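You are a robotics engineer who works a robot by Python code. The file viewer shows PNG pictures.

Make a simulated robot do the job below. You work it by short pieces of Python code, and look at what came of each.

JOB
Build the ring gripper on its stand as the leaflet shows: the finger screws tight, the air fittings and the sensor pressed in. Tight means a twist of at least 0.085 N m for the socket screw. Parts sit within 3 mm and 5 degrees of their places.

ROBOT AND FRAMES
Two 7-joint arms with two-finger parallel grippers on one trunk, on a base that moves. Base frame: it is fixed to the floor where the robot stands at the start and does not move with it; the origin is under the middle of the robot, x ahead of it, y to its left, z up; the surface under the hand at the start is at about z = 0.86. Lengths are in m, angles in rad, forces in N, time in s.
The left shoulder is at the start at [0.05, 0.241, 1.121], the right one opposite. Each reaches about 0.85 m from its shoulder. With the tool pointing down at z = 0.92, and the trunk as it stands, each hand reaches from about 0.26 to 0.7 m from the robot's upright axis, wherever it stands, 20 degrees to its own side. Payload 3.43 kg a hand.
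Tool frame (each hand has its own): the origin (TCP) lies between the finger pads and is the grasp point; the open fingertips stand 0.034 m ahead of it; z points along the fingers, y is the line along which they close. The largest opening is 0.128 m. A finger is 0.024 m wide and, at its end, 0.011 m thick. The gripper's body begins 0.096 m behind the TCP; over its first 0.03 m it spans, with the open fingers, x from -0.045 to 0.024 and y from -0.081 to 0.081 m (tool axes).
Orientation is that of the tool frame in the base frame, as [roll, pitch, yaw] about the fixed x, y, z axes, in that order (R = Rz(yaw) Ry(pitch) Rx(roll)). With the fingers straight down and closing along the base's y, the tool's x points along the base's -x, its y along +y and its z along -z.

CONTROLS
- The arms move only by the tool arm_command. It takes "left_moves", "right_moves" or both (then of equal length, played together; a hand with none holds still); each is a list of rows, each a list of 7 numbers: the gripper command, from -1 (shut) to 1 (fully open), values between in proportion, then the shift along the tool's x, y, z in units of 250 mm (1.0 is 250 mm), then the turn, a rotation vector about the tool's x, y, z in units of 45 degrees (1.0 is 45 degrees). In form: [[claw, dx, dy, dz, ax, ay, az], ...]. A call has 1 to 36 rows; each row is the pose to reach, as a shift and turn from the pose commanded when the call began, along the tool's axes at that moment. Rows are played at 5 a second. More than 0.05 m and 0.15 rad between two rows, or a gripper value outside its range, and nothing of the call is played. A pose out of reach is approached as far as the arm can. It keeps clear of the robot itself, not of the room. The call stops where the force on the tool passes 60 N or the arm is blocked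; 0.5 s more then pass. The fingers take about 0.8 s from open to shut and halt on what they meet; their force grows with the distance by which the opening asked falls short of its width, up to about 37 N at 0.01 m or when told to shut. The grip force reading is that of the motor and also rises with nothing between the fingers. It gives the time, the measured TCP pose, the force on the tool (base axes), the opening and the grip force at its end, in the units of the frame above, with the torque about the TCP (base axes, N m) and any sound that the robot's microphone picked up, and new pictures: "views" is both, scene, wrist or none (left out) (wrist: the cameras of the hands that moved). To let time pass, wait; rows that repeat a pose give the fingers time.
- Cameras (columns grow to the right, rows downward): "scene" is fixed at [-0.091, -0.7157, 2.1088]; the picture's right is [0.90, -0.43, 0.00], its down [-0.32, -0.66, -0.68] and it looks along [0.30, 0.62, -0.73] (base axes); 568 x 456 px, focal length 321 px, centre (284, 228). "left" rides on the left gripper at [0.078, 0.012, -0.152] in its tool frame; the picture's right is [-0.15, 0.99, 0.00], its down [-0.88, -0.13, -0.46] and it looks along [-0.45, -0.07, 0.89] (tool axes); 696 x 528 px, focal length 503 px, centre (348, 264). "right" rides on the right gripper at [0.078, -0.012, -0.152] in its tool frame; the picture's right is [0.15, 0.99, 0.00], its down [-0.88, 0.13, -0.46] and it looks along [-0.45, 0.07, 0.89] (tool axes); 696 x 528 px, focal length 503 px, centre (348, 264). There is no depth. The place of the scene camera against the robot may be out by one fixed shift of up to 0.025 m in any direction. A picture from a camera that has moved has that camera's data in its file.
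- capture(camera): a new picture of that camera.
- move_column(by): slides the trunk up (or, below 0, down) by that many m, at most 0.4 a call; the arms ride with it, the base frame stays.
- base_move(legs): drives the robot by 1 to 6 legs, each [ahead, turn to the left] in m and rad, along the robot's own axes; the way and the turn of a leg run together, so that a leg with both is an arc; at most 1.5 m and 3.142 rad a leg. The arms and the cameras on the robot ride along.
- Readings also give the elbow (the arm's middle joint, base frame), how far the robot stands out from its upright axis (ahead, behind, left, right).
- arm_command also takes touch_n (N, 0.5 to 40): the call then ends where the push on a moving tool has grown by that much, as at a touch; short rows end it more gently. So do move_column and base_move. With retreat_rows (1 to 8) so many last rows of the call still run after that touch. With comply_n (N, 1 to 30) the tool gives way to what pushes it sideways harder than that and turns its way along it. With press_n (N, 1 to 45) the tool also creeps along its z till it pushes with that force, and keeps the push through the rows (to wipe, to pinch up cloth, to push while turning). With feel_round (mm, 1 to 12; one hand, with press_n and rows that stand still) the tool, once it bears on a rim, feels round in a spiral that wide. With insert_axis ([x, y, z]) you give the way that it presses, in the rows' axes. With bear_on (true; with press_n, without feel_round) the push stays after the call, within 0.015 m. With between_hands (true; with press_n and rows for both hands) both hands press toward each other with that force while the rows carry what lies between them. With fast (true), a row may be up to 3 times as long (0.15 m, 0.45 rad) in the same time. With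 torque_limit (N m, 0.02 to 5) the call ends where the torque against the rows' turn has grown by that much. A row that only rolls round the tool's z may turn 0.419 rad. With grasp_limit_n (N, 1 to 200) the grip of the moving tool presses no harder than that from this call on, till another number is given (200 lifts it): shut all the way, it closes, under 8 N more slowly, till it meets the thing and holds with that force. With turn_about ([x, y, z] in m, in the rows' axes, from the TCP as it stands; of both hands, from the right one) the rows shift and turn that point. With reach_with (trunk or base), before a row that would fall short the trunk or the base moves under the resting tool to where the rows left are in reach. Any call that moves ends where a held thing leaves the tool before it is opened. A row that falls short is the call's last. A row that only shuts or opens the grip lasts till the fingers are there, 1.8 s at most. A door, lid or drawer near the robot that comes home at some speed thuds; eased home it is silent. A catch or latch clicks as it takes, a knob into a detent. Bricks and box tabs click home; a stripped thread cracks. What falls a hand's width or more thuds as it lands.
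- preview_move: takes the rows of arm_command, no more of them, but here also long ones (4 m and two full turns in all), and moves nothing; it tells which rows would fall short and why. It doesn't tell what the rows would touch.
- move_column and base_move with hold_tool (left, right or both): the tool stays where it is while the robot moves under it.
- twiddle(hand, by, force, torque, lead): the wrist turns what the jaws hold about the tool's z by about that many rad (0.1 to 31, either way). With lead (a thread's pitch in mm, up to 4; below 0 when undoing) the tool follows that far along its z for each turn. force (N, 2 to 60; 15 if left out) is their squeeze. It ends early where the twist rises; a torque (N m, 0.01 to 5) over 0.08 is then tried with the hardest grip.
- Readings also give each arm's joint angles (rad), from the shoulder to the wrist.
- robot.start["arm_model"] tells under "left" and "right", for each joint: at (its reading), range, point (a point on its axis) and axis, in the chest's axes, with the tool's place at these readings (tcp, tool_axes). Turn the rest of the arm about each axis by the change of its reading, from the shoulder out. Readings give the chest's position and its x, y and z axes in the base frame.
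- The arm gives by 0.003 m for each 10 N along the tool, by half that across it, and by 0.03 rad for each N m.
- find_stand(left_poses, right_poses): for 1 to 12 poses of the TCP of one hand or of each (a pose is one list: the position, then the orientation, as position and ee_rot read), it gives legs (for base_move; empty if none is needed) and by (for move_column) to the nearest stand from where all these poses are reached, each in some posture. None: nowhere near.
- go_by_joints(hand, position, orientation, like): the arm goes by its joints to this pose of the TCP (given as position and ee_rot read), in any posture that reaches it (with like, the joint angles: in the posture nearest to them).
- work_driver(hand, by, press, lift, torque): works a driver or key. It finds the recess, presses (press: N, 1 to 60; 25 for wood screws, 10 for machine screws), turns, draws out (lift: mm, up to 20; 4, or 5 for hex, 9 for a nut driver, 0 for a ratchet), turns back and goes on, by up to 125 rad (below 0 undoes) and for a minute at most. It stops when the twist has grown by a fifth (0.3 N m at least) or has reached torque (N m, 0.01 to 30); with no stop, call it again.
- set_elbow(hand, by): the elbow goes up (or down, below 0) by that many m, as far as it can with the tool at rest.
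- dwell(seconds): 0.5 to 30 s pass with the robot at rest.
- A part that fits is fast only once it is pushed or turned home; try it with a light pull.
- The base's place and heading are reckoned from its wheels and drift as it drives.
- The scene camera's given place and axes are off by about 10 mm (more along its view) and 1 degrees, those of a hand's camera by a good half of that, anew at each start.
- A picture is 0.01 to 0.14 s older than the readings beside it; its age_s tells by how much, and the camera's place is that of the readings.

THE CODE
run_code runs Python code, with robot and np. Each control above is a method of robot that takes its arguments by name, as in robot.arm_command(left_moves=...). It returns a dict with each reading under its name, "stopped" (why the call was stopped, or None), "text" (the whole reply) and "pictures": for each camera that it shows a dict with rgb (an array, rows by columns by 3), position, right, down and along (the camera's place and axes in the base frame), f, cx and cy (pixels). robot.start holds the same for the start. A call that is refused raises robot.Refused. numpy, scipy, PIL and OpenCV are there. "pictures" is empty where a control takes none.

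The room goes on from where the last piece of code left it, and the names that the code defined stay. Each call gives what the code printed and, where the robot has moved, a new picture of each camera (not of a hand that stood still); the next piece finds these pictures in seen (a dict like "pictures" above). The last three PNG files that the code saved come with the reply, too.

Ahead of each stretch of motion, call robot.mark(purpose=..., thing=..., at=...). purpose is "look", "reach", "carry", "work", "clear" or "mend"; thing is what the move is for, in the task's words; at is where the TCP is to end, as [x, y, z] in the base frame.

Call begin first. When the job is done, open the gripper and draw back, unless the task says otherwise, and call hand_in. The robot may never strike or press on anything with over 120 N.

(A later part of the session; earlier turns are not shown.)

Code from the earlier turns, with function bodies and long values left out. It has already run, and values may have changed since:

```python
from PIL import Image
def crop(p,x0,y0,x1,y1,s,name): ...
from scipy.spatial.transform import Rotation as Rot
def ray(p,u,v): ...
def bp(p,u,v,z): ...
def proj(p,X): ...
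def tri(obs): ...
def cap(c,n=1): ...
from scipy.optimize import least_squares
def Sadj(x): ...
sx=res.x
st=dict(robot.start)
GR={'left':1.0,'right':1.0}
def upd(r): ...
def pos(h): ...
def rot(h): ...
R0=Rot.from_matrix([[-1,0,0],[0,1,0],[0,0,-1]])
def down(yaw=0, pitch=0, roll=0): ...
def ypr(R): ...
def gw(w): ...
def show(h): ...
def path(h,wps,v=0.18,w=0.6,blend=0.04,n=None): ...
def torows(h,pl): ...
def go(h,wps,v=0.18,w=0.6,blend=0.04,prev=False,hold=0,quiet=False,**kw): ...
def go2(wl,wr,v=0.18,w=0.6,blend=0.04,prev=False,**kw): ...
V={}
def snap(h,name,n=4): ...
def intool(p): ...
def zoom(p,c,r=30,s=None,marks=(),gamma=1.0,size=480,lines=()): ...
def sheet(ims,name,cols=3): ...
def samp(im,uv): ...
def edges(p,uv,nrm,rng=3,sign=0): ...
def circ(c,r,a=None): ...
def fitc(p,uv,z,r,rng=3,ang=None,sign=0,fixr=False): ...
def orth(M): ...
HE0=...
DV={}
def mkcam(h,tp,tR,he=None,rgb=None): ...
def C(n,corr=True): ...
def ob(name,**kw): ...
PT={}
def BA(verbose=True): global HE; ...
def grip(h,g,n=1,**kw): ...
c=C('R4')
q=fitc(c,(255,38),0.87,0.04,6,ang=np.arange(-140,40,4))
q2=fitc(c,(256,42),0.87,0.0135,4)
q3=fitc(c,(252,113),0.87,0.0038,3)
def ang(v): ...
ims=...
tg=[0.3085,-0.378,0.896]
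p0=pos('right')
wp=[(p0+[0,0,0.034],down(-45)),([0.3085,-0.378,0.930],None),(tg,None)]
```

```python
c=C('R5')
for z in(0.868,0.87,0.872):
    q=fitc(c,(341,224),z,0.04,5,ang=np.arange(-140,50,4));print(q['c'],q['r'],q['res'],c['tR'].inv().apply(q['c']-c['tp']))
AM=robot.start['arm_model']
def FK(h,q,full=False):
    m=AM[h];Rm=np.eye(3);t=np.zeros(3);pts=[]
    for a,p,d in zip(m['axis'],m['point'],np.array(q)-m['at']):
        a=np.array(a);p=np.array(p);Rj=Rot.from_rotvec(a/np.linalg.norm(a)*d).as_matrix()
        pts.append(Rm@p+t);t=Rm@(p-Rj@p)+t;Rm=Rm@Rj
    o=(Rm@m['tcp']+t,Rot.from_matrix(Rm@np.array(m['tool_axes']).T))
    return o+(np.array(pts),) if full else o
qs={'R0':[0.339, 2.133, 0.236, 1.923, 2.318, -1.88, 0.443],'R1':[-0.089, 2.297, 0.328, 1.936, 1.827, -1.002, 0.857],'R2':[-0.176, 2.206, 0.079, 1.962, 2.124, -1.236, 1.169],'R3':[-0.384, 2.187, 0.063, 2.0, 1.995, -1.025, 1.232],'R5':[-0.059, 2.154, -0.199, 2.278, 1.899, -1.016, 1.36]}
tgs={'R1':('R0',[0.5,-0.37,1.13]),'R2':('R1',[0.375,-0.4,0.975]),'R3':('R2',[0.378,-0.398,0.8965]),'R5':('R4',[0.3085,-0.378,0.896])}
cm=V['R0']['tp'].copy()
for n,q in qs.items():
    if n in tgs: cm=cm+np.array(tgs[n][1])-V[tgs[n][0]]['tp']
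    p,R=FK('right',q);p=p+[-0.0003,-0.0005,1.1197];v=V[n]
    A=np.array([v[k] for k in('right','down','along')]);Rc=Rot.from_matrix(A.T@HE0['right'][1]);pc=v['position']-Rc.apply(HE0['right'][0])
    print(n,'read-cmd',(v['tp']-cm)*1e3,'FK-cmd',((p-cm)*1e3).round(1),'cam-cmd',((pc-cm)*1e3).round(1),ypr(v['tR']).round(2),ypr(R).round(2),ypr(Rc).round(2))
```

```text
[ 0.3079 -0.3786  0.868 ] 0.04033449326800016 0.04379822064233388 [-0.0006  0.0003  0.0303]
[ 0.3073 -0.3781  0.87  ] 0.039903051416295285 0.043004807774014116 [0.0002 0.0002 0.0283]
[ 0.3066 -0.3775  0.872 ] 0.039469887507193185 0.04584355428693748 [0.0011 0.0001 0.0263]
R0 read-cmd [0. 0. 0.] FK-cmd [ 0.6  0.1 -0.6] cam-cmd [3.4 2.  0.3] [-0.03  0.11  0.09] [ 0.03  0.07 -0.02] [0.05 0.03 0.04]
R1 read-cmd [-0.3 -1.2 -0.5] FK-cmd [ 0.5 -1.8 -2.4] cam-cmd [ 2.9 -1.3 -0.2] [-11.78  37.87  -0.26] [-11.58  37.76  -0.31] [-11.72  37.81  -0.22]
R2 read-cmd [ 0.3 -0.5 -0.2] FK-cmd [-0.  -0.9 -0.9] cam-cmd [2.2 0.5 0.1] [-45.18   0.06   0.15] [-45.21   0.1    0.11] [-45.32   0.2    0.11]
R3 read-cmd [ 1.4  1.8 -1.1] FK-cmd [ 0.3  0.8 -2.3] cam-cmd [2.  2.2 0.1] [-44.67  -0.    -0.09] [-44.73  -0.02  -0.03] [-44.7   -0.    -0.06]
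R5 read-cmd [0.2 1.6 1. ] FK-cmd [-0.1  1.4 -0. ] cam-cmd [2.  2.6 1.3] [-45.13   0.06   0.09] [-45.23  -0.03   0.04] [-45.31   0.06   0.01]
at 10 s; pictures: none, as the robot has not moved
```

```python
def snap(h,name,n=4):
    p=cap(h,n)
    if h!='scene':
        p['tp']=pos(h);p['tR']=rot(h);p['w']=st[h+'_gripper_width'];p['q']=list(st[h+'_joint angles'])
    p['h']=h;p['base']=list(st['robot x, y, heading']);p['chest']=(st['chest position'],st['chest axes']);V[name]=p
    return p
def shut(h,d=(0,0,0),g=-1,n=6,**kw):
    d=list(rot(h).inv().apply(d)/0.25)
    r=upd(robot.arm_command(**{h+'_moves':[[g]+d+[0,0,0]]*n},**kw));GR[h]=g;show(h);return r
robot.mark(purpose='reach',thing='blue adapter plate',at=[0.3072,-0.3784,0.896])
shut('right',(0,0,-0.0025),n=4)
snap('right','R6');c=C('R6')
for z in(0.868,0.87,0.872):
    q=fitc(c,(341,228),z,0.04,5,ang=np.r_[np.arange(-115,25,4)]);print(q['c'],q['r'],q['res'],c['tR'].inv().apply(q['c']-c['tp']))
c=C('L0')
for z in(0.89,0.90,0.905,0.91):
    q=fitc(c,(219,253),z,0.012,2,ang=np.arange(-130,60,5));q2=fitc(c,(222,250),z,0.03,3,ang=np.arange(20,200,5));print('spigot',q['c'],q['r'],'top',q2['c'],q2['r'],'dowel',bp(c,222,274.3,z))
for z in (0.868,0.87,0.872,0.875): print([bp(c,u,v,z) for u,v in((183.8,203.7),(261.3,204),(266,272))],bp(C('R0'),499.7,355.5,z))
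for z in(0.89,0.90,0.91):
    q=fitc(c,(447,188),z,0.044,4);print('body',q['c'],q['r'],q['res'])
```

```text
right t 11.4 p [ 0.3083 -0.3781  0.8961] ypr [-45.13   0.17   0.03] F [0.1, -1.2, -0.4] T [0.02, -0.03, 0.0] w 0.0789 gf 36.8 q [-0.07, 2.152, -0.197, 2.278, 1.888, -1.011, 1.365] stop None
[ 0.309  -0.3786  0.868 ] 0.040521648394476674 0.04539081317300048 [-0.0008  0.0001  0.0281]
[ 0.3083 -0.3781  0.87  ] 0.04008591405564142 0.04840434153605133 [0.0001 0.     0.0261]
[ 0.3077 -0.3775  0.872 ] 0.03964770842479226 0.048096426354470034 [ 0.0009 -0.0001  0.0241]
spigot [ 0.4815 -0.1532  0.89  ] 0.011079599528345602 top [ 0.4767 -0.1497  0.89  ] 0.03213608080238036 dowel [ 0.5027 -0.1553  0.89  ]
spigot [ 0.477  -0.1498  0.9   ] 0.010828601166888642 top [ 0.4724 -0.1463  0.9   ] 0.031372261478712554 dowel [ 0.4978 -0.1518  0.9   ]
spigot [ 0.4748 -0.148   0.905 ] 0.010708734505087447 top [ 0.4702 -0.1446  0.905 ] 0.03100245299127131 dowel [ 0.4953 -0.15    0.905 ]
spigot [ 0.4726 -0.1463  0.91  ] 0.010542948495401556 top [ 0.468  -0.1429  0.91  ] 0.030629941873295725 dowel [ 0.4928 -0.1483  0.91  ]
[array([ 0.4346, -0.1798,  0.868 ]), array([ 0.4451, -0.1073,  0.868 ]), array([ 0.5172, -0.1182,  0.868 ])] [ 0.5086 -0.1866  0.868 ]
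[array([ 0.434, -0.179,  0.87 ]), array([ 0.4444, -0.1068,  0.87  ]), array([ 0.5162, -0.1177,  0.87  ])] [ 0.5072 -0.1876  0.87  ]
[array([ 0.4334, -0.1782,  0.872 ]), array([ 0.4437, -0.1064,  0.872 ]), array([ 0.5152, -0.1172,  0.872 ])] [ 0.5058 -0.1885  0.872 ]
[array([ 0.4324, -0.1771,  0.875 ]), array([ 0.4426, -0.1057,  0.875 ]), array([ 0.5137, -0.1164,  0.875 ])] [ 0.5037 -0.19    0.875 ]
body [0.4458 0.0642 0.89  ] 0.04514973268316302 0.0922168197212761
body [0.4422 0.0626 0.9   ] 0.04408785952931307 0.0914900336660418
body [0.4385 0.0609 0.91  ] 0.04304157187273298 0.08411412281059821
at 11 s; pictures: scene, right
```

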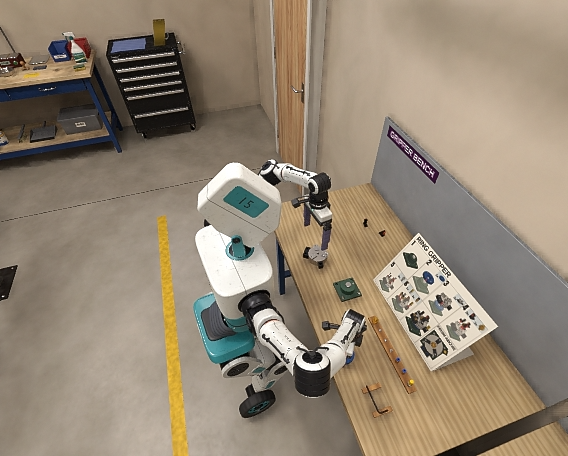

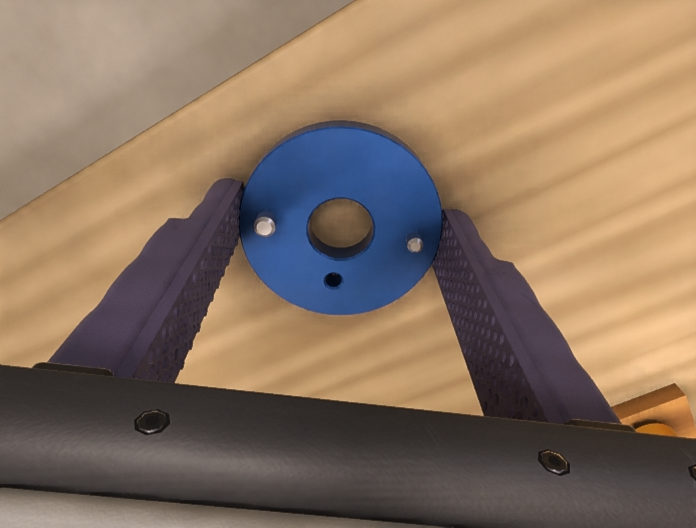

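```python
c=C('L0')
js=[bp(c,u,v,0.908) for u,v in((434.3,148.3),(493.2,196.8),(418.1,224.9))];bc=np.mean(js,0);print(bc,[(ang(j-bc),np.linalg.norm(j-bc)) for j in js])
SC=np.array([0.4748,-0.1478,0.895]);SY=-8.4
def ev(a): return np.array([np.cos(np.radians(a)),np.sin(np.radians(a)),0])
tg=np.array([0.397,-0.152,0.962])
k=mkcam('right',tg,down(-9),rgb=V['R6']['rgb'])
zoom(k,(348,264),260,size=800,lines=[proj(k,circ(SC,0.032)),proj(k,circ(SC+[0,0,0.009],0.012)),proj(k,circ(SC+ev(SY)*0.023+[0,0,0.005],0.003))]).save('a.png')
wl=[([0.440,0.066,1.02],down(-48))]
wr=[(pos('right')+[0.003,0.008,0.05],None),(tg,down(-9))]
go2(wl,wr,prev=True)
```

```text
[0.4418 0.0625 0.908 ] [(np.float64(-165.56431573825563), np.float64(0.039592475214753675)), (np.float64(74.3721039964138), np.float64(0.039330395120140096)), (np.float64(-45.266142078059715), np.float64(0.039424159809750454))]
10 every row is in reach
at 11 s; pictures: scene, a.png
```

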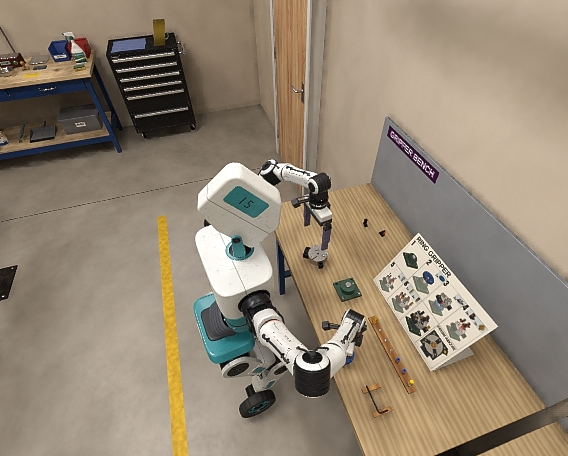

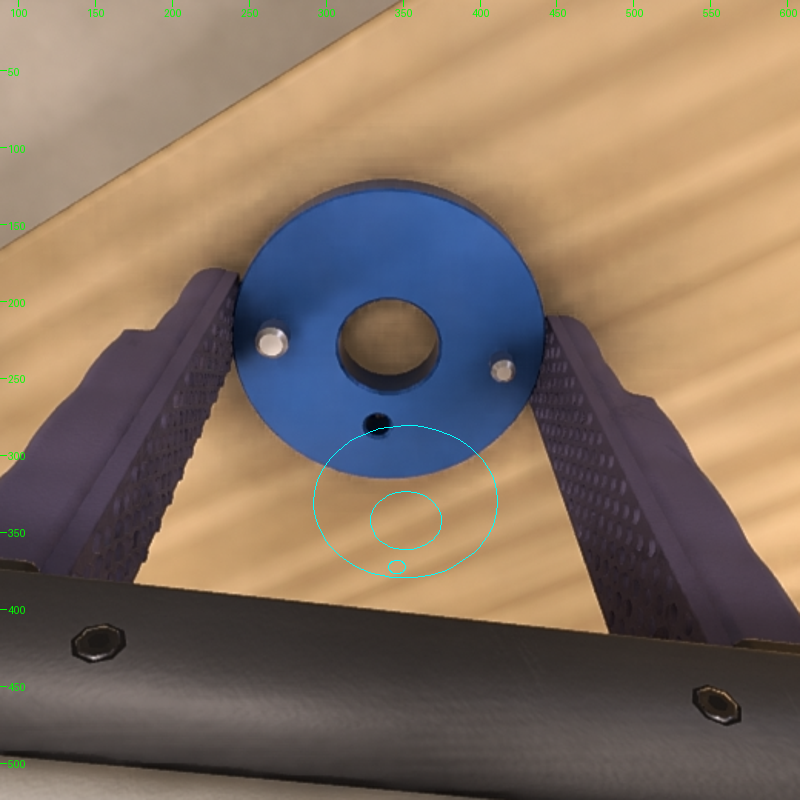

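```python
robot.mark(purpose='carry',thing='blue adapter plate',at=[0.4748,-0.1478,0.931])
wl=[([0.440,0.066,1.01],down(-46))]
go2(wl,wr)
snap('right','R7');snap('left','L1');snap('scene','S2')
ims=[zoom(C('R7'),(352,345),45,marks=[proj(C('R7'),SC+[0,0,0.009])]),zoom(C('R7'),(340,230),110),zoom(V['S2'],(350,220),50)]
sheet(ims,'a.png')
```

```text
left t 13.8 p [0.4415 0.067  1.0101] ypr [-46.04  -0.     0.15] F [-0.4, -0.2, 0.7] T [0.02, 0.0, 0.01] w 0.1279 gf 0.1 q [1.871, 0.396, -1.562, 1.637, 1.854, -1.679, 0.452] stop None
right t 13.8 p [ 0.3957 -0.1535  0.9602] ypr [-8.86 -0.17  0.32] F [-0.2, -0.2, -1.3] T [0.02, -0.02, 0.01] w 0.0789 gf 37.0 q [-0.852, 2.538, 0.962, 1.99, 2.066, -1.227, 1.274] stop None
at 14 s; pictures: scene, right, left, a.png
```

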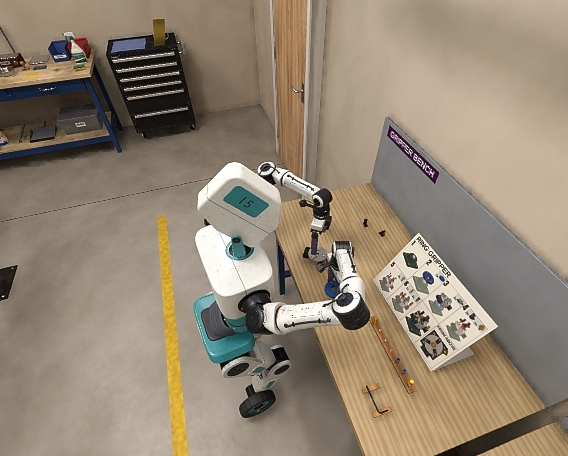

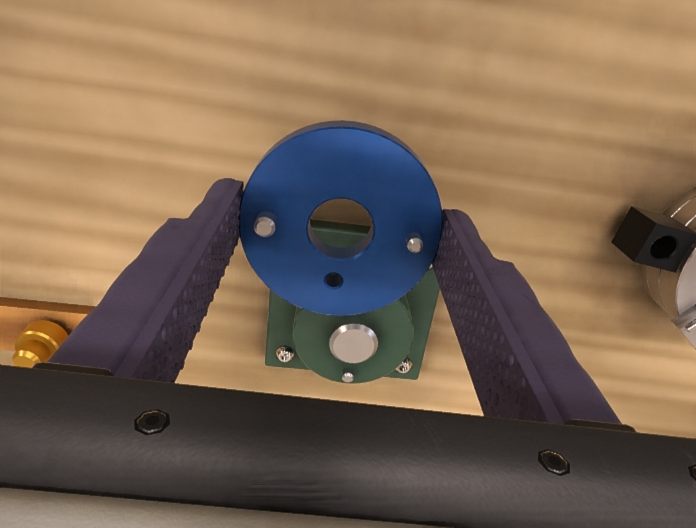

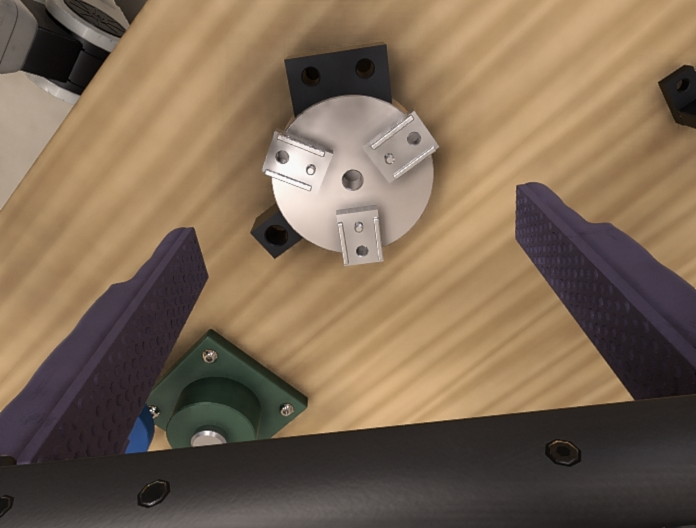

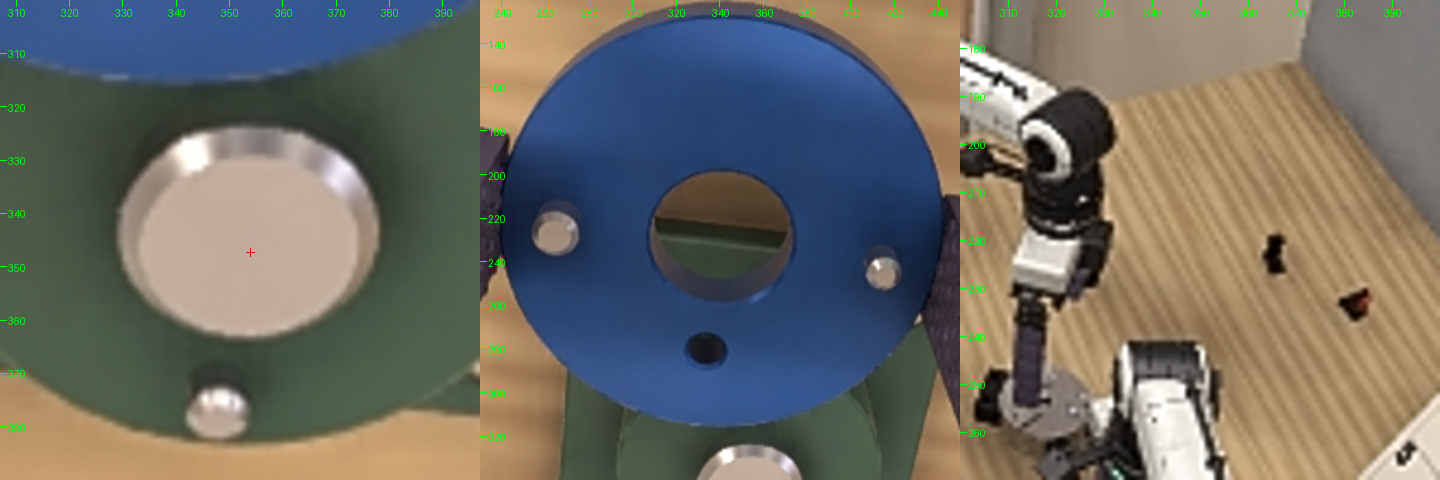

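```python
ims=[zoom(V['R7'],(285,354),20),zoom(V['R7'],(403,366),20),zoom(V['R7'],(655,240),45,gamma=0.5),zoom(V['L1'],(210,348),25),zoom(V['L1'],(292,407),20),zoom(V['L1'],(275,233),30,gamma=0.5),
zoom(V['L1'],(297,163),40),zoom(V['L1'],(402,148),40),zoom(V['L1'],(360,237),40)]
sheet(ims,'a.png')
ims=[zoom(V['L0'],(436,156),25),zoom(V['L0'],(484,196),25),zoom(V['L0'],(424,217),25),zoom(V['L0'],(384,176),25,gamma=0.5),zoom(V['L0'],(487,135),40,gamma=0.5),zoom(V['L1'],(338,80),60,gamma=0.5)]
sheet(ims,'b.png')
```

```text
at 14 s; pictures: a.png, b.png
```

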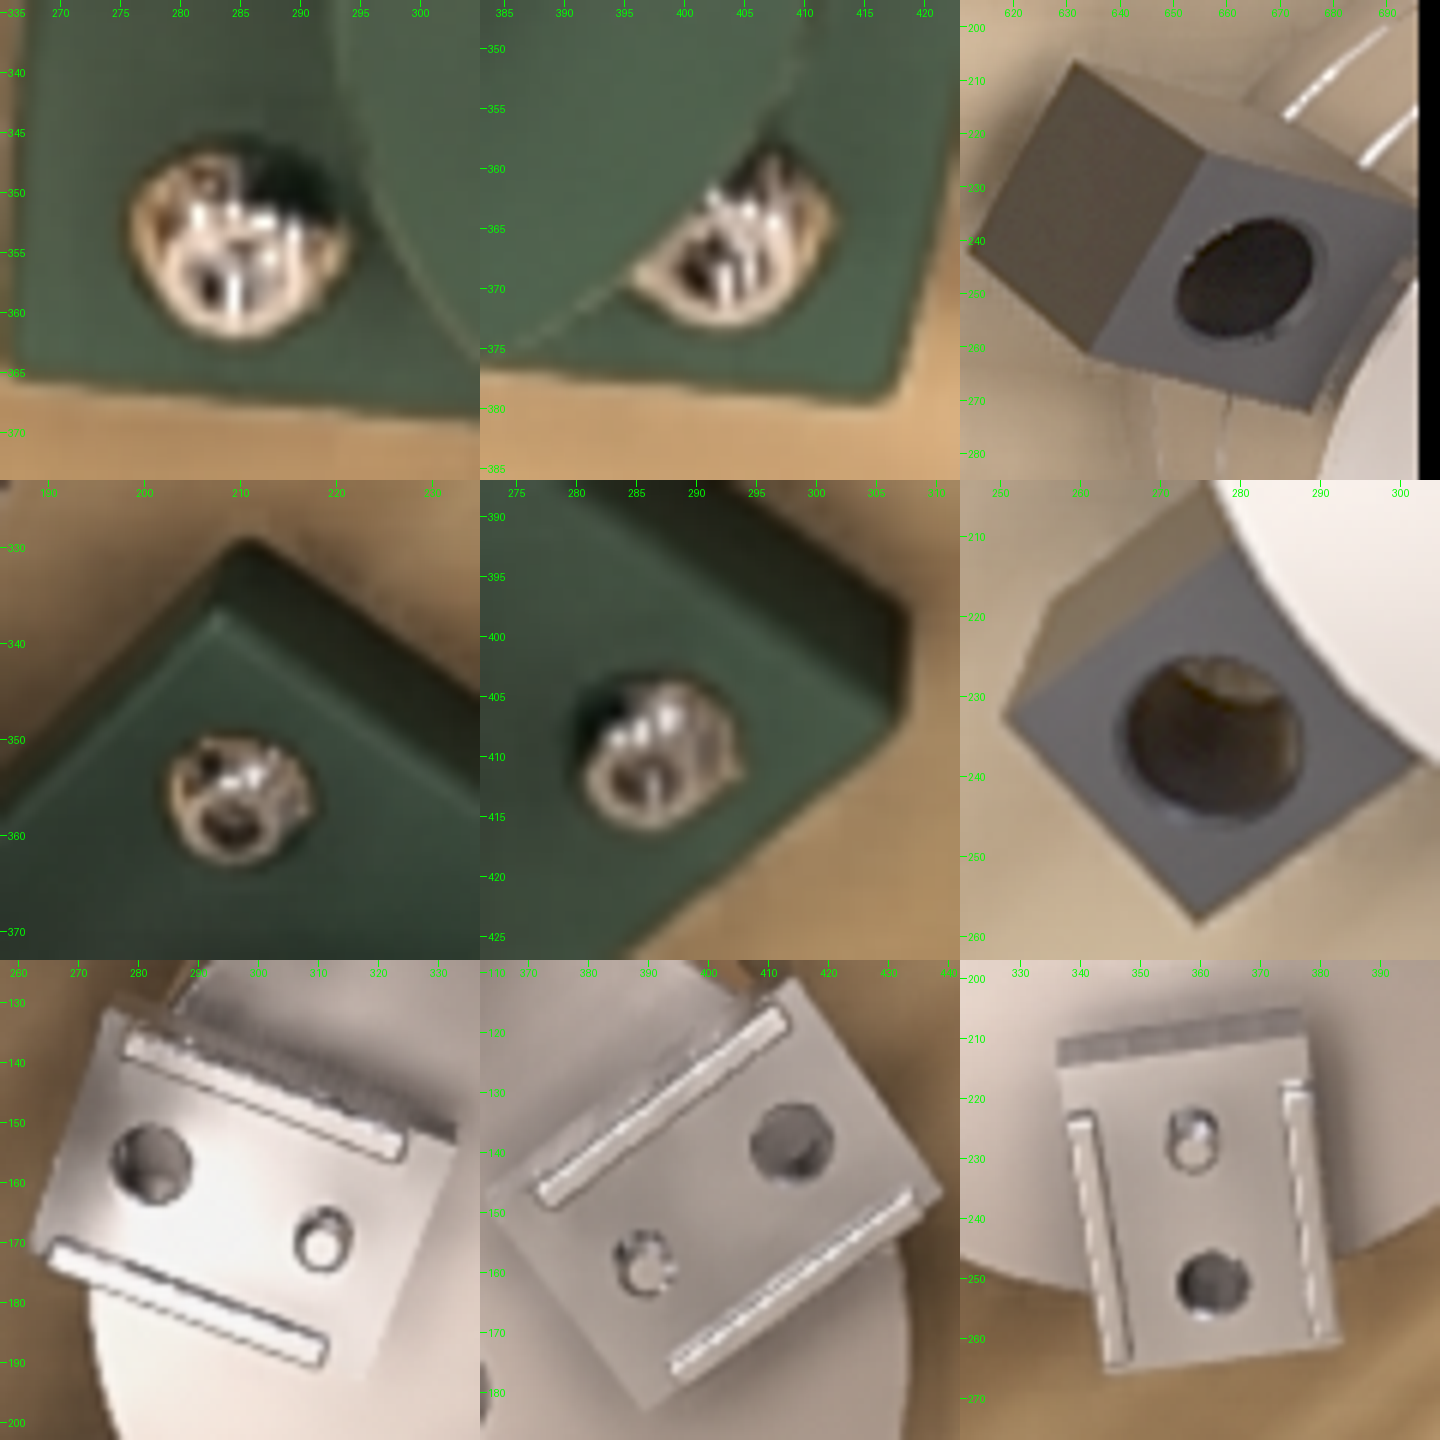

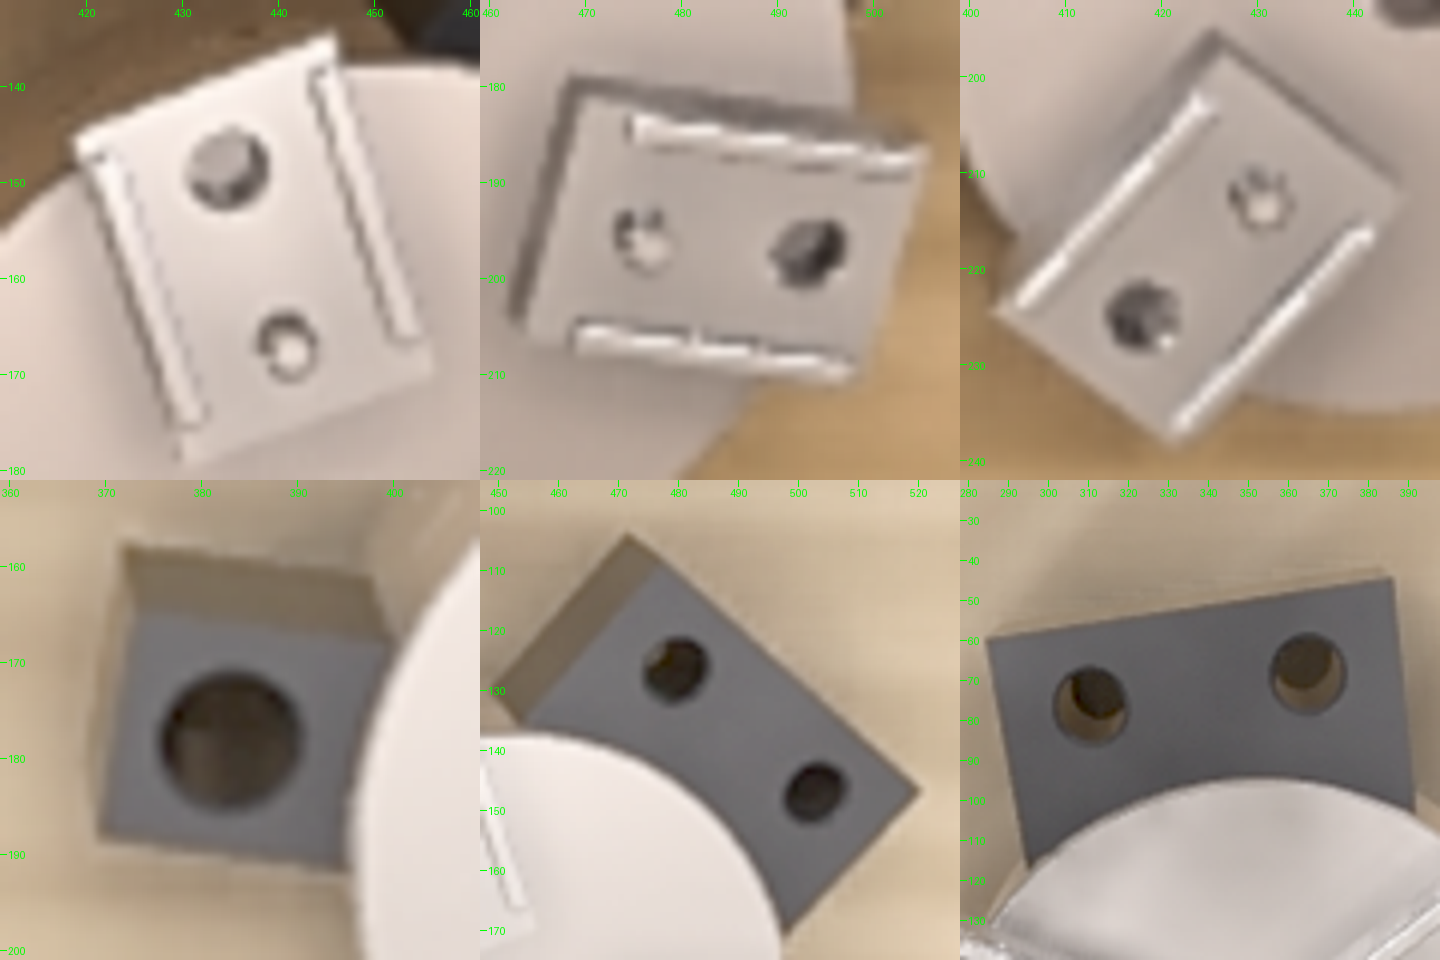

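```python
ob('spig',R7=(353.5,346.3),L0=(218.6,253.7));ob('dowel',R7=(347.7,378.7),L0=(222,274.9))
ob('stFR',R7=(284.3,357.6),R0=(500,356,0.7));ob('stFL',R7=(403.3,368.8),L0=(265.6,272.8),L1=(285.8,412.1));ob('stNL',L1=(209.1,359.4),L0=(260.6,204.4))
ob('tabNL',L1=(210.8,328.7,0.7),L0=(273.7,188.2,0.7))
ob('b_sens',R7=(663.8,247.3),L1=(276.3,235.3),L0=(382.9,178.3));ob('b_sc1',R7=(656,223.2),L1=(250.2,232.6),L0=(373.1,164.7));ob('b_sc2',R7=(633.8,261.4),L1=(274.7,258.5),L0=(369,188.6));ob('b_sc3',R7=(631.5,205.8),L1=(256.2,217.8),L0=(371.4,157.5))
ob('b_hR',L1=(282.2,157.0),L0=(434.8,148.6));ob('b_hL',L1=(413.9,138.4),L0=(493.2,197.3));ob('b_hF',L1=(362.3,251.0),L0=(418.1,225.1))
ob('b_pR',L1=(310.6,171.0),L0=(441.3,167.8));ob('b_pL',L1=(389.7,159.9),L0=(476.8,196.9));ob('b_pF',L1=(358.8,229.0),L0=(430.6,213.6))
ob('b_aR',L1=(310.8,76.4),L0=(479.5,126.6));ob('b_aL',L1=(365.0,68.5),L0=(502.6,147.1));ob('b_ac1',L1=(284.4,59.6),L0=(477,109.2));ob('b_ac2',L1=(386.3,44.2),L0=(520.3,146.7))
ob('b_j1',L1=(344.1,266),L0=(402.3,224.4));ob('b_j2',L1=(383.7,260.8),L0=(421.4,238.5));ob('b_j3',L1=(336.2,210.2),L0=(425.5,195.1));ob('b_c',L1=(352.3,180.2),L0=(447.2,188.2))
BA()
c=C('R7')
def tl(c,X): return c['tR'].inv().apply(np.array(X)-c['tp'])
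def wd(c,x): return c['tp']+c['tR'].apply(x)
def Ctool(n): # camera in a frame where the tool points straight down, yaw 0, TCP at origin
    return mkcam(V[n]['h'],np.zeros(3),R0,rgb=V[n]['rgb'])
for n in('R6','R7'):
  k=Ctool(n)
  for z in(-0.025,-0.026,-0.027):
    q=fitc(k,(341,228),z,0.04,4,ang=np.arange(-70,70,4));q2=fitc(k,(341,228),z,0.0135,2);q3=fitc(k,(333.5,280),z,0.004,2);print(n,q['c'],q['r'],q2['c'],q2['r'],q3['c'],ang(q3['c']-q2['c']),ang(bp(k,414.8,245,z+0.006)-bp(k,264.3,228,z+0.006)))
print(ang(PT['dowel']-PT['spig']),ang(PT['stFL']-PT['stFR'])-90,ang(PT['stFL']-PT['stNL']))
```

```text
pbig [ 0.3526 -0.4111  0.8753] 0.05 2
psm [ 0.4046 -0.3849  0.8745] 0.14 2
phole [ 0.3888 -0.4185  0.8688] 0.06 2
pc [ 0.3788 -0.3979  0.8678] 0.15 2
s2 [ 0.4773 -0.4083  0.8772] 0.15 3
s1 [ 0.4837 -0.3671  0.8766] 0.16 3
brass [ 0.4897 -0.3254  0.8956] 0.23 4
a1 [ 0.4665 -0.492   0.8936] 0.15 2
s3 [ 0.4719 -0.4499  0.8765] 0.03 2
l5a [ 0.6089 -0.2194  0.882 ] 0.27 2
l5b [ 0.6141 -0.2415  0.8962] 0.11 2
l5c [ 0.6176 -0.1901  0.8925] 0.06 2
l5d [ 0.6465 -0.1987  0.9436] 0.06 2
l5e [ 0.6464 -0.2311  0.9507] 0.23 2
l6a [ 0.5978 -0.32    0.8831] 0.34 2
l6b [ 0.5943 -0.321   0.8785] 0.33 2
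rest1a [ 0.2975 -0.5134  0.8631] 0.17 2
rest1b [ 0.2951 -0.5277  0.8652] 0.49 2
rest1low [ 0.297  -0.5128  0.8585] 0.28 2
spig [ 0.4736 -0.1477  0.9061] 0.26 2
dowel [ 0.4965 -0.1509  0.9038] 0.28 2
stFR [ 0.505  -0.1885  0.8736] 0.44 2
stFL [ 0.5141 -0.1171  0.8748] 0.1 3
stNL [ 0.4427 -0.1066  0.8755] 0.44 2
tabNL [ 0.4333 -0.0942  0.8604] 0.08 2
b_sens [0.4279 0.0089 0.8902] 0.17 3
b_sc1 [0.4146 0.0014 0.8903] 0.17 3
b_sc2 [ 0.4354 -0.0045  0.8905] 0.3 3
b_sc3 [0.4144 0.0013 0.8669] 0.22 3
b_hR [0.4047 0.0539 0.902 ] 0.02 2
b_hL [0.4546 0.1021 0.9017] 0.09 2
b_hF [0.4713 0.0351 0.9028] 0.02 2
b_pR [0.4204 0.0577 0.9066] 0.07 2
b_pL [0.4502 0.0867 0.907 ] 0.06 2
b_pF [0.4603 0.0463 0.907 ] 0.22 2
b_aR [0.3946 0.0941 0.8892] 0.04 2
b_aL [0.4148 0.1135 0.8891] 0.07 2
b_ac1 [0.3795 0.0927 0.8888] 0.77 2
b_ac2 [0.4167 0.1289 0.8884] 0.01 2
b_j1 [0.4686 0.0211 0.9029] 0.11 2
b_j2 [0.4853 0.0371 0.9022] 0.21 2
b_j3 [0.4463 0.0443 0.8959] 0.28 2
b_c [0.4433 0.0637 0.895 ] 0.2 2
right 0.128 [-0.2  0.3 -0.1 -0.7  0.4 -0.5  0.3  0.5]
right 0.1001 [ 0.5  0.6 -0.2 -0.2 -0.2 -0.1 -0.6 -0.3]
left 0.1279 [-0.   0.   0.2 -0.1 -0.  -0.5 -0.   0.5]
cost 22.311418162225785 
R [-0.0007  0.0021 -0.0044 -0.0083  0.0001  0.0026] [0.0008 0.0007 0.001  0.0029 0.0028 0.0017] 
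L [ 0.0031 -0.005  -0.0015 -0.0052  0.0031 -0.0113] [0.0008 0.0008 0.0011 0.003  0.0028 0.0022] 
fg [ 0.0005 -0.0006 -0.0002  0.0002]
L0 [-0.0001  0.0001  0.0006  0.0005 -0.0005  0.0012]
L1 [-0.0002 -0.0003 -0.0005  0.0002  0.0006 -0.0009]
R0 [ 0.0002 -0.0001  0.     -0.0007 -0.001   0.0001]
R1 [-0.0003  0.     -0.0002 -0.0004  0.0015  0.0007]
R2 [-0.      0.0001  0.0001  0.0004 -0.      0.0002]
R4 [-0.0001 -0.0003  0.      0.     -0.     -0.0004]
R7 [ 0.0006  0.0004  0.      0.0006 -0.0008 -0.0012]
R6 [-0.0003 -0.     -0.025 ] 0.039873991416686426 [ 0.0001  0.     -0.025 ] 0.01356794990335392 [ 0.0225  0.0001 -0.025 ] 0.17528957102712717 91.0341062457774
R6 [ 0.0001  0.     -0.026 ] 0.04009552597043494 [ 0.0006  0.0001 -0.026 ] 0.013643674044691122 [ 0.023   0.0002 -0.026 ] 0.1739231411662719 91.03410624577738
R6 [ 0.0005  0.0001 -0.027 ] 0.040325998776806454 [ 0.0003  0.     -0.027 ] 0.013173857403902532 [ 0.0236  0.0002 -0.027 ] 0.4333188849080953 91.03410624577737
R7 [ 0.0001  0.0001 -0.025 ] 0.03973475851978458 [-0.0002 -0.     -0.025 ] 0.01275134755999409 [ 0.0224  0.0003 -0.025 ] 0.732389890695413 91.0341062457774
R7 [ 0.0005  0.0001 -0.026 ] 0.03994784127978251 [ 0.0002  0.     -0.026 ] 0.012824162050276606 [ 0.023   0.0003 -0.026 ] 0.7291270007677144 91.03410624577738
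R7 [ 0.0009  0.0002 -0.027 ] 0.04016764759004212 [ 0.0007  0.0001 -0.027 ] 0.012894281298414908 [ 0.0235  0.0004 -0.027 ] 0.733733484245085 91.03410624577737
-7.901800447888961 -7.301492228152071 -8.30774601716268
at 14 s; pictures: none, as the robot has not moved
```

```python
SC=np.array([0.4736,-0.1477,0.898]);SY=-8.0
tg=np.array([0.4732,-0.1477,0.948])-DV['R7'][:3]
wp=[(tg+[-0.004,0,0.012],down(-8.9)),(tg,None)]
go('right',wp,prev=True)
go('right',wp,v=0.1,blend=0.015)
snap('right','R8');c=C('R8')
zoom(c,(340,250),55,size=900,gamma=0.7,lines=[proj(c,circ(PT['spig'],0.0105)),proj(c,circ(PT['dowel'],0.002))]).save('a.png')
```

```text
5 right hand would fall short: row 5 (row 5: joint 1, 2 at its end (1 is at the shoulder); short by 0.008 m and 0.0 rad; another posture of the arm reaches the last pose; with reach_with the robot looks for a place from which the rows are in reach)
right t 15.4 p [ 0.4721 -0.1503  0.9523] ypr [-8.97  0.17 -0.03] F [-0.8, 0.2, -1.5] T [-0.02, -0.03, -0.01] w 0.0789 gf 36.5 q [-1.162, 2.56, 1.234, 1.684, 1.897, -1.435, 1.182] stop None
at 15 s; pictures: scene, right, a.png
```

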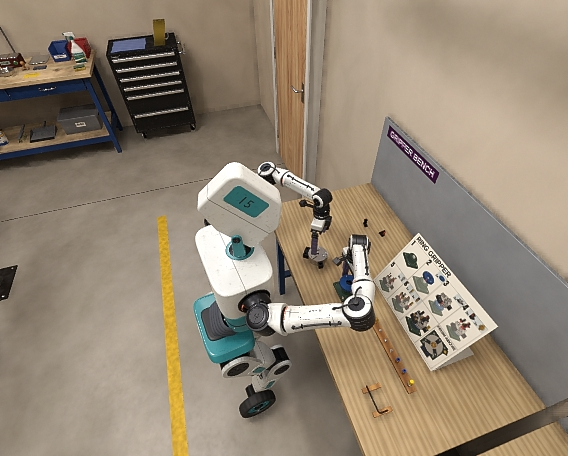

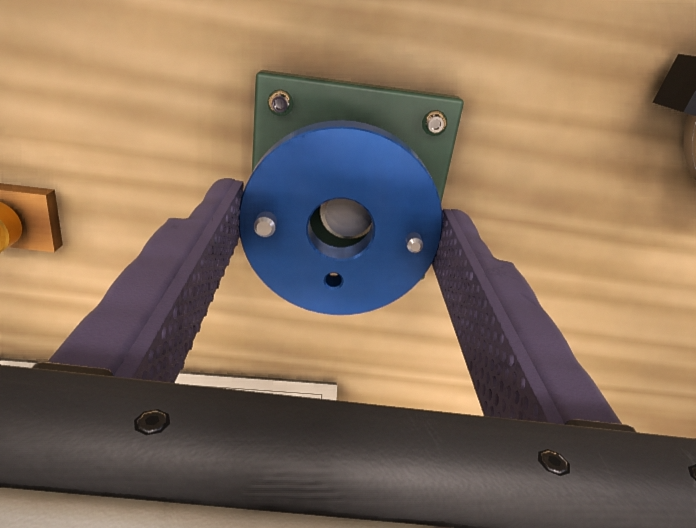

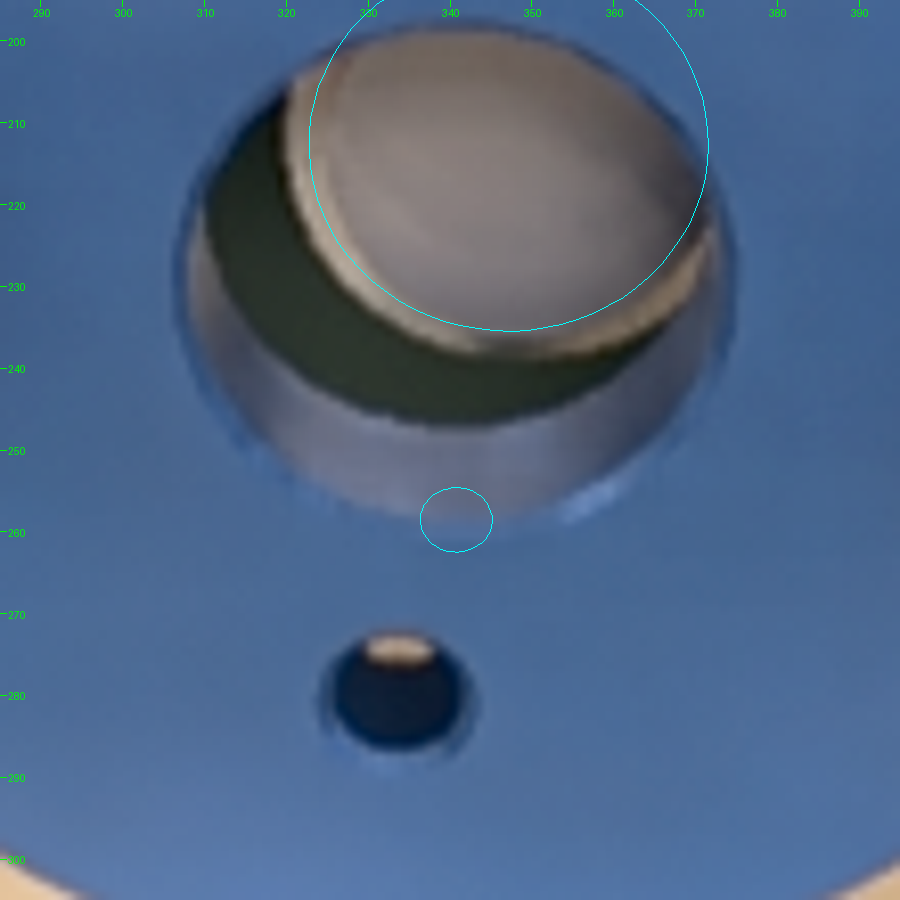

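```python
def chest(): return np.array(st['chest position']),Rot.from_matrix(orth(np.array(st['chest axes']).T))
def IK(h,p,R,q0,ez=None,ch=None):
    cp,cR=ch or chest();pl=cR.inv().apply(np.array(p)-cp);Rl=cR.inv()*R
    def f(q):
        a,b,pts=FK(h,q,True);e=[(a-pl)*100,(b*Rl.inv()).as_rotvec()*30,(q-q0)*0.01]
        if ez is not None: e.append([(pts[3][2]+cp[2]-ez)*10])
        return np.concatenate(e)
    s=least_squares(f,np.array(q0,float));a,b,pts=FK(h,s.x,True);rg=np.array(AM[h]['range'])
    return s.x,np.linalg.norm(a-pl),np.minimum(s.x-rg[:,0],rg[:,1]-s.x).min(),cR.apply(pts[3])+cp
print(st['right_elbow'],st['left_elbow'])
q=np.array(st['right_joint angles'])
for ez in np.arange(1.28,1.05,-0.02):
    q,e,m,el=IK('right',[0.473,-0.148,0.932],down(-9),q,ez);print(round(ez,2),q.round(2),round(e,4),round(m,2),el)
```

```text
[0.2998, -0.3931, 1.2238] [0.3331, 0.342, 1.2111]
1.28 [-0.95  2.7   0.85  1.69  2.13 -1.15  1.08] 0.0 -0.13 [ 0.2909 -0.3595  1.28  ]
1.26 [-1.02  2.65  0.97  1.69  2.04 -1.23  1.12] 0.0 -0.08 [ 0.296 -0.373  1.26 ]
1.24 [-1.1   2.61  1.08  1.69  1.96 -1.3   1.16] 0.0 -0.04 [ 0.3004 -0.3835  1.24  ]
1.22 [-1.18  2.58  1.19  1.69  1.88 -1.38  1.19] 0.0 -0.03 [ 0.3043 -0.3914  1.22  ]
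1.2 [-1.26  2.55  1.3   1.69  1.82 -1.45  1.21] 0.0 -0.11 [ 0.3077 -0.3971  1.2   ]
1.18 [-1.34  2.54  1.41  1.69  1.75 -1.52  1.22] 0.0 -0.19 [ 0.3106 -0.4008  1.18  ]
1.16 [-1.43  2.53  1.52  1.69  1.69 -1.59  1.23] 0.0 -0.28 [ 0.3132 -0.4026  1.16  ]
1.14 [-1.51  2.53  1.63  1.69  1.63 -1.66  1.24] 0.0 -0.36 [ 0.3153 -0.4025  1.14  ]
1.12 [-1.59  2.54  1.74  1.69  1.57 -1.73  1.24] 0.0 -0.44 [ 0.317  -0.4005  1.12  ]
1.1 [-1.68  2.55  1.85  1.69  1.51 -1.8   1.24] 0.0 -0.53 [ 0.3183 -0.3967  1.1   ]
1.08 [-1.76  2.58  1.96  1.69  1.44 -1.88  1.23] 0.0 -0.61 [ 0.3191 -0.3909  1.08  ]
1.06 [-1.84  2.61  2.07  1.69  1.37 -1.95  1.22] 0.0 -0.68 [ 0.3195 -0.3829  1.06  ]
at 15 s; pictures: none, as the robot has not moved
```

```python
cp,cR=chest()
q=np.array(st['right_joint angles'])
for ez in (1.2,1.18,1.16,1.14):
    q,e,m,el=IK('right',[0.473,-0.148,0.932],down(-9),q,ez,(cp-[0,0,0.08],cR));print(round(ez,2),q.round(2),round(e,4),round(m,3),el)
r=upd(robot.move_column(by=-0.08,hold_tool='both'));print(r['text'])
snap('right','R9');c=C('R9')
go('right',[([0.4732,-0.1477,0.930],down(-8.9))],prev=True)
sheet([zoom(c,(340,235),55,gamma=0.7,lines=[proj(c,circ(PT['spig'],0.0105))]),zoom(c,(272,92),30),zoom(c,(443,112),30),zoom(C('R8'),(272,92),30),zoom(C('R8'),(443,112),30)],'a.png')
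```

```text
1.2 [-0.94  2.63  1.09  1.62  2.11 -1.43  1.09] 0.0 -0.063 [ 0.2812 -0.3773  1.2   ]
1.18 [-1.02  2.6   1.21  1.62  2.03 -1.5   1.13] 0.0 -0.031 [ 0.2889 -0.3854  1.18  ]
1.16 [-1.11  2.57  1.33  1.62  1.96 -1.57  1.16] 0.0 -0.009 [ 0.296 -0.391  1.16 ]
1.14 [-1.19  2.56  1.45  1.62  1.89 -1.64  1.19] 0.0 -0.042 [ 0.3026 -0.3942  1.14  ]
time_s: 17.4
left_position: [0.4405, 0.0675, 1.01]
left_ee_rot: [3.138, -0.001, 2.34]
left_ft_force: [-0.9, -0.5, 0.3]
left_ft_torque: [0.0, 0.01, 0.02]
left_gripper_width: 0.1279
left_gripper_force: 0.2
left_joint angles: [1.991, 0.351, -1.484, 1.492, 1.953, -1.826, 0.405]
left_elbow: [0.3222, 0.3275, 1.1639]
right_position: [0.4704, -0.1515, 0.953]
right_ee_rot: [-3.141, 0.003, 2.985]
right_ft_force: [-0.3, 0.6, -1.5]
right_ft_torque: [0.03, 0.0, -0.03]
right_gripper_width: 0.0789
right_gripper_force: 36.4
right_joint angles: [-1.159, 2.564, 1.466, 1.595, 1.916, -1.684, 1.176]
right_elbow: [0.297, -0.3968, 1.1475]
trunk travel left (down, up): [-0.212, 0.189]
robot x, y, heading: [-0.0009, -0.0053, -0.002]
stands out: [0.518, 0.28, 0.391, 0.458]
chest position: [0.0002, -0.0001, 1.0406]
chest axes: [[1.0, 0.0, 0.0], [0.0, 1.0, 0.0], [0.0, 0.0, 1.0]]
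2 every row is in reach
at 17 s; pictures: scene, a.png
```

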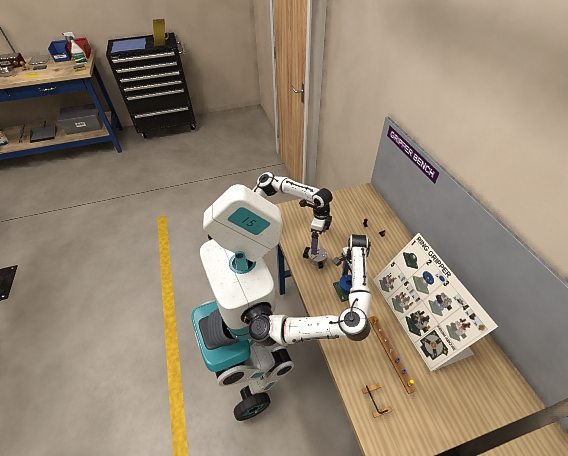

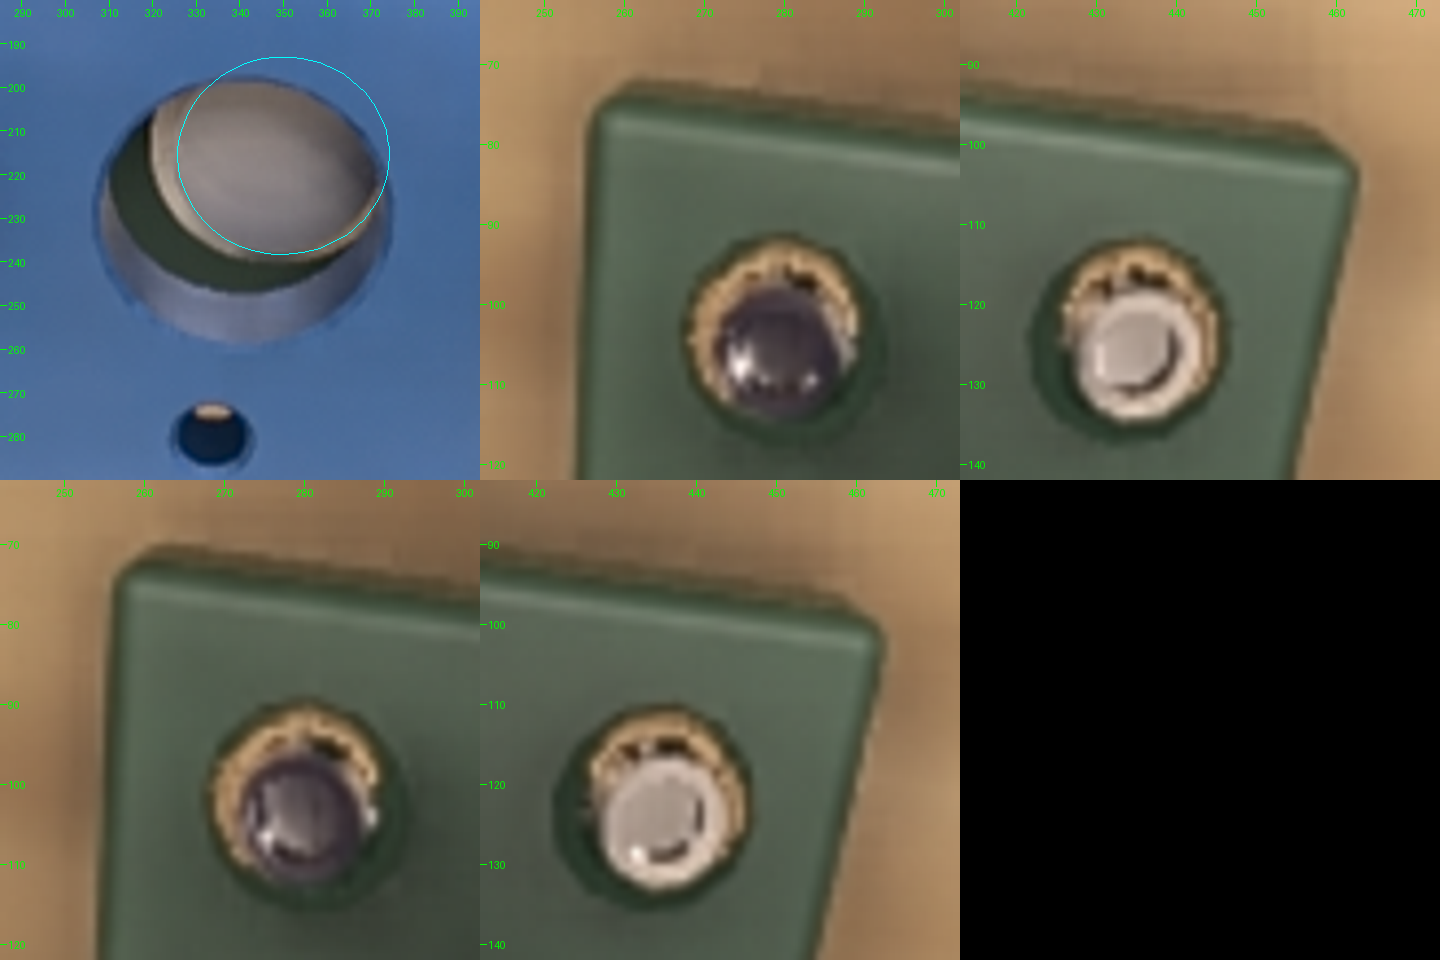

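```python
def P6(p,R): return list(map(float,p))+list(map(float,R.as_euler('xyz')))
for pit in (0,15,30):
    r=robot.find_stand(left_poses=[P6([0.78,0.145,0.905],down(-10,pit)),P6([0.815,0.047,0.905],down(-10,pit)),P6([0.474,-0.148,0.99],down(-8,0))]);print(pit,r['text'])
r=robot.find_stand(left_poses=[P6([0.815,0.047,0.905],down(-10,0))]);print(r['text'])
cp,cR=chest()
for dx in (0.08,0.1,0.12,0.14):
  q=np.array(st['right_joint angles']);best=[]
  for ez in (1.2,1.18,1.16,1.14):
    q,e,m,el=IK('right',[0.473,-0.148,0.932],down(-9),q,ez,(cp+[dx,0,0],cR));best.append(round(m,3))
  print(dx,best)
S=snap('scene','S3');S2=Sadj(sx)
ln=[proj(S2,[[x,-0.15,0.86],[x,0.15,0.86]]) for x in (0,0.1,0.2)]+[proj(S2,[[0,0,0],[0,0,1.04]])]
sheet([zoom(S,(260,320),110,size=700,lines=ln),zoom(V['L1'],(100,100),100,size=700,gamma=0.7,lines=[proj(C('L1'),[[x,-0.15,0.86],[x,0.05,0.86]]) for x in (0.1,0.2,0.27)])],'a.png')
print(bp(C('L1'),150,0,0.86),bp(C('L1'),0,212,0.86))
```

```text
0 legs: [[0.075, 0.0], [0.0, -1.047]]
by: 0.0
15 legs: [[0.075, 0.0], [0.0, -1.047]]
by: 0.0
30 legs: [[0.075, 0.0], [0.0, -0.524]]
by: 0.0
legs: [[0.075, 0.0], [0.0, -1.047]]
by: 0.0
0.08 [np.float64(0.069), np.float64(0.095), np.float64(0.089), np.float64(-0.005)]
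0.1 [np.float64(0.096), np.float64(0.121), np.float64(0.098), np.float64(0.001)]
0.12 [np.float64(0.121), np.float64(0.144), np.float64(0.106), np.float64(0.006)]
0.14 [np.float64(0.143), np.float64(0.165), np.float64(0.112), np.float64(0.011)]
[0.3043 0.0717 0.86  ] [ 0.2805 -0.0943  0.86  ]
at 17 s; pictures: scene, a.png
```

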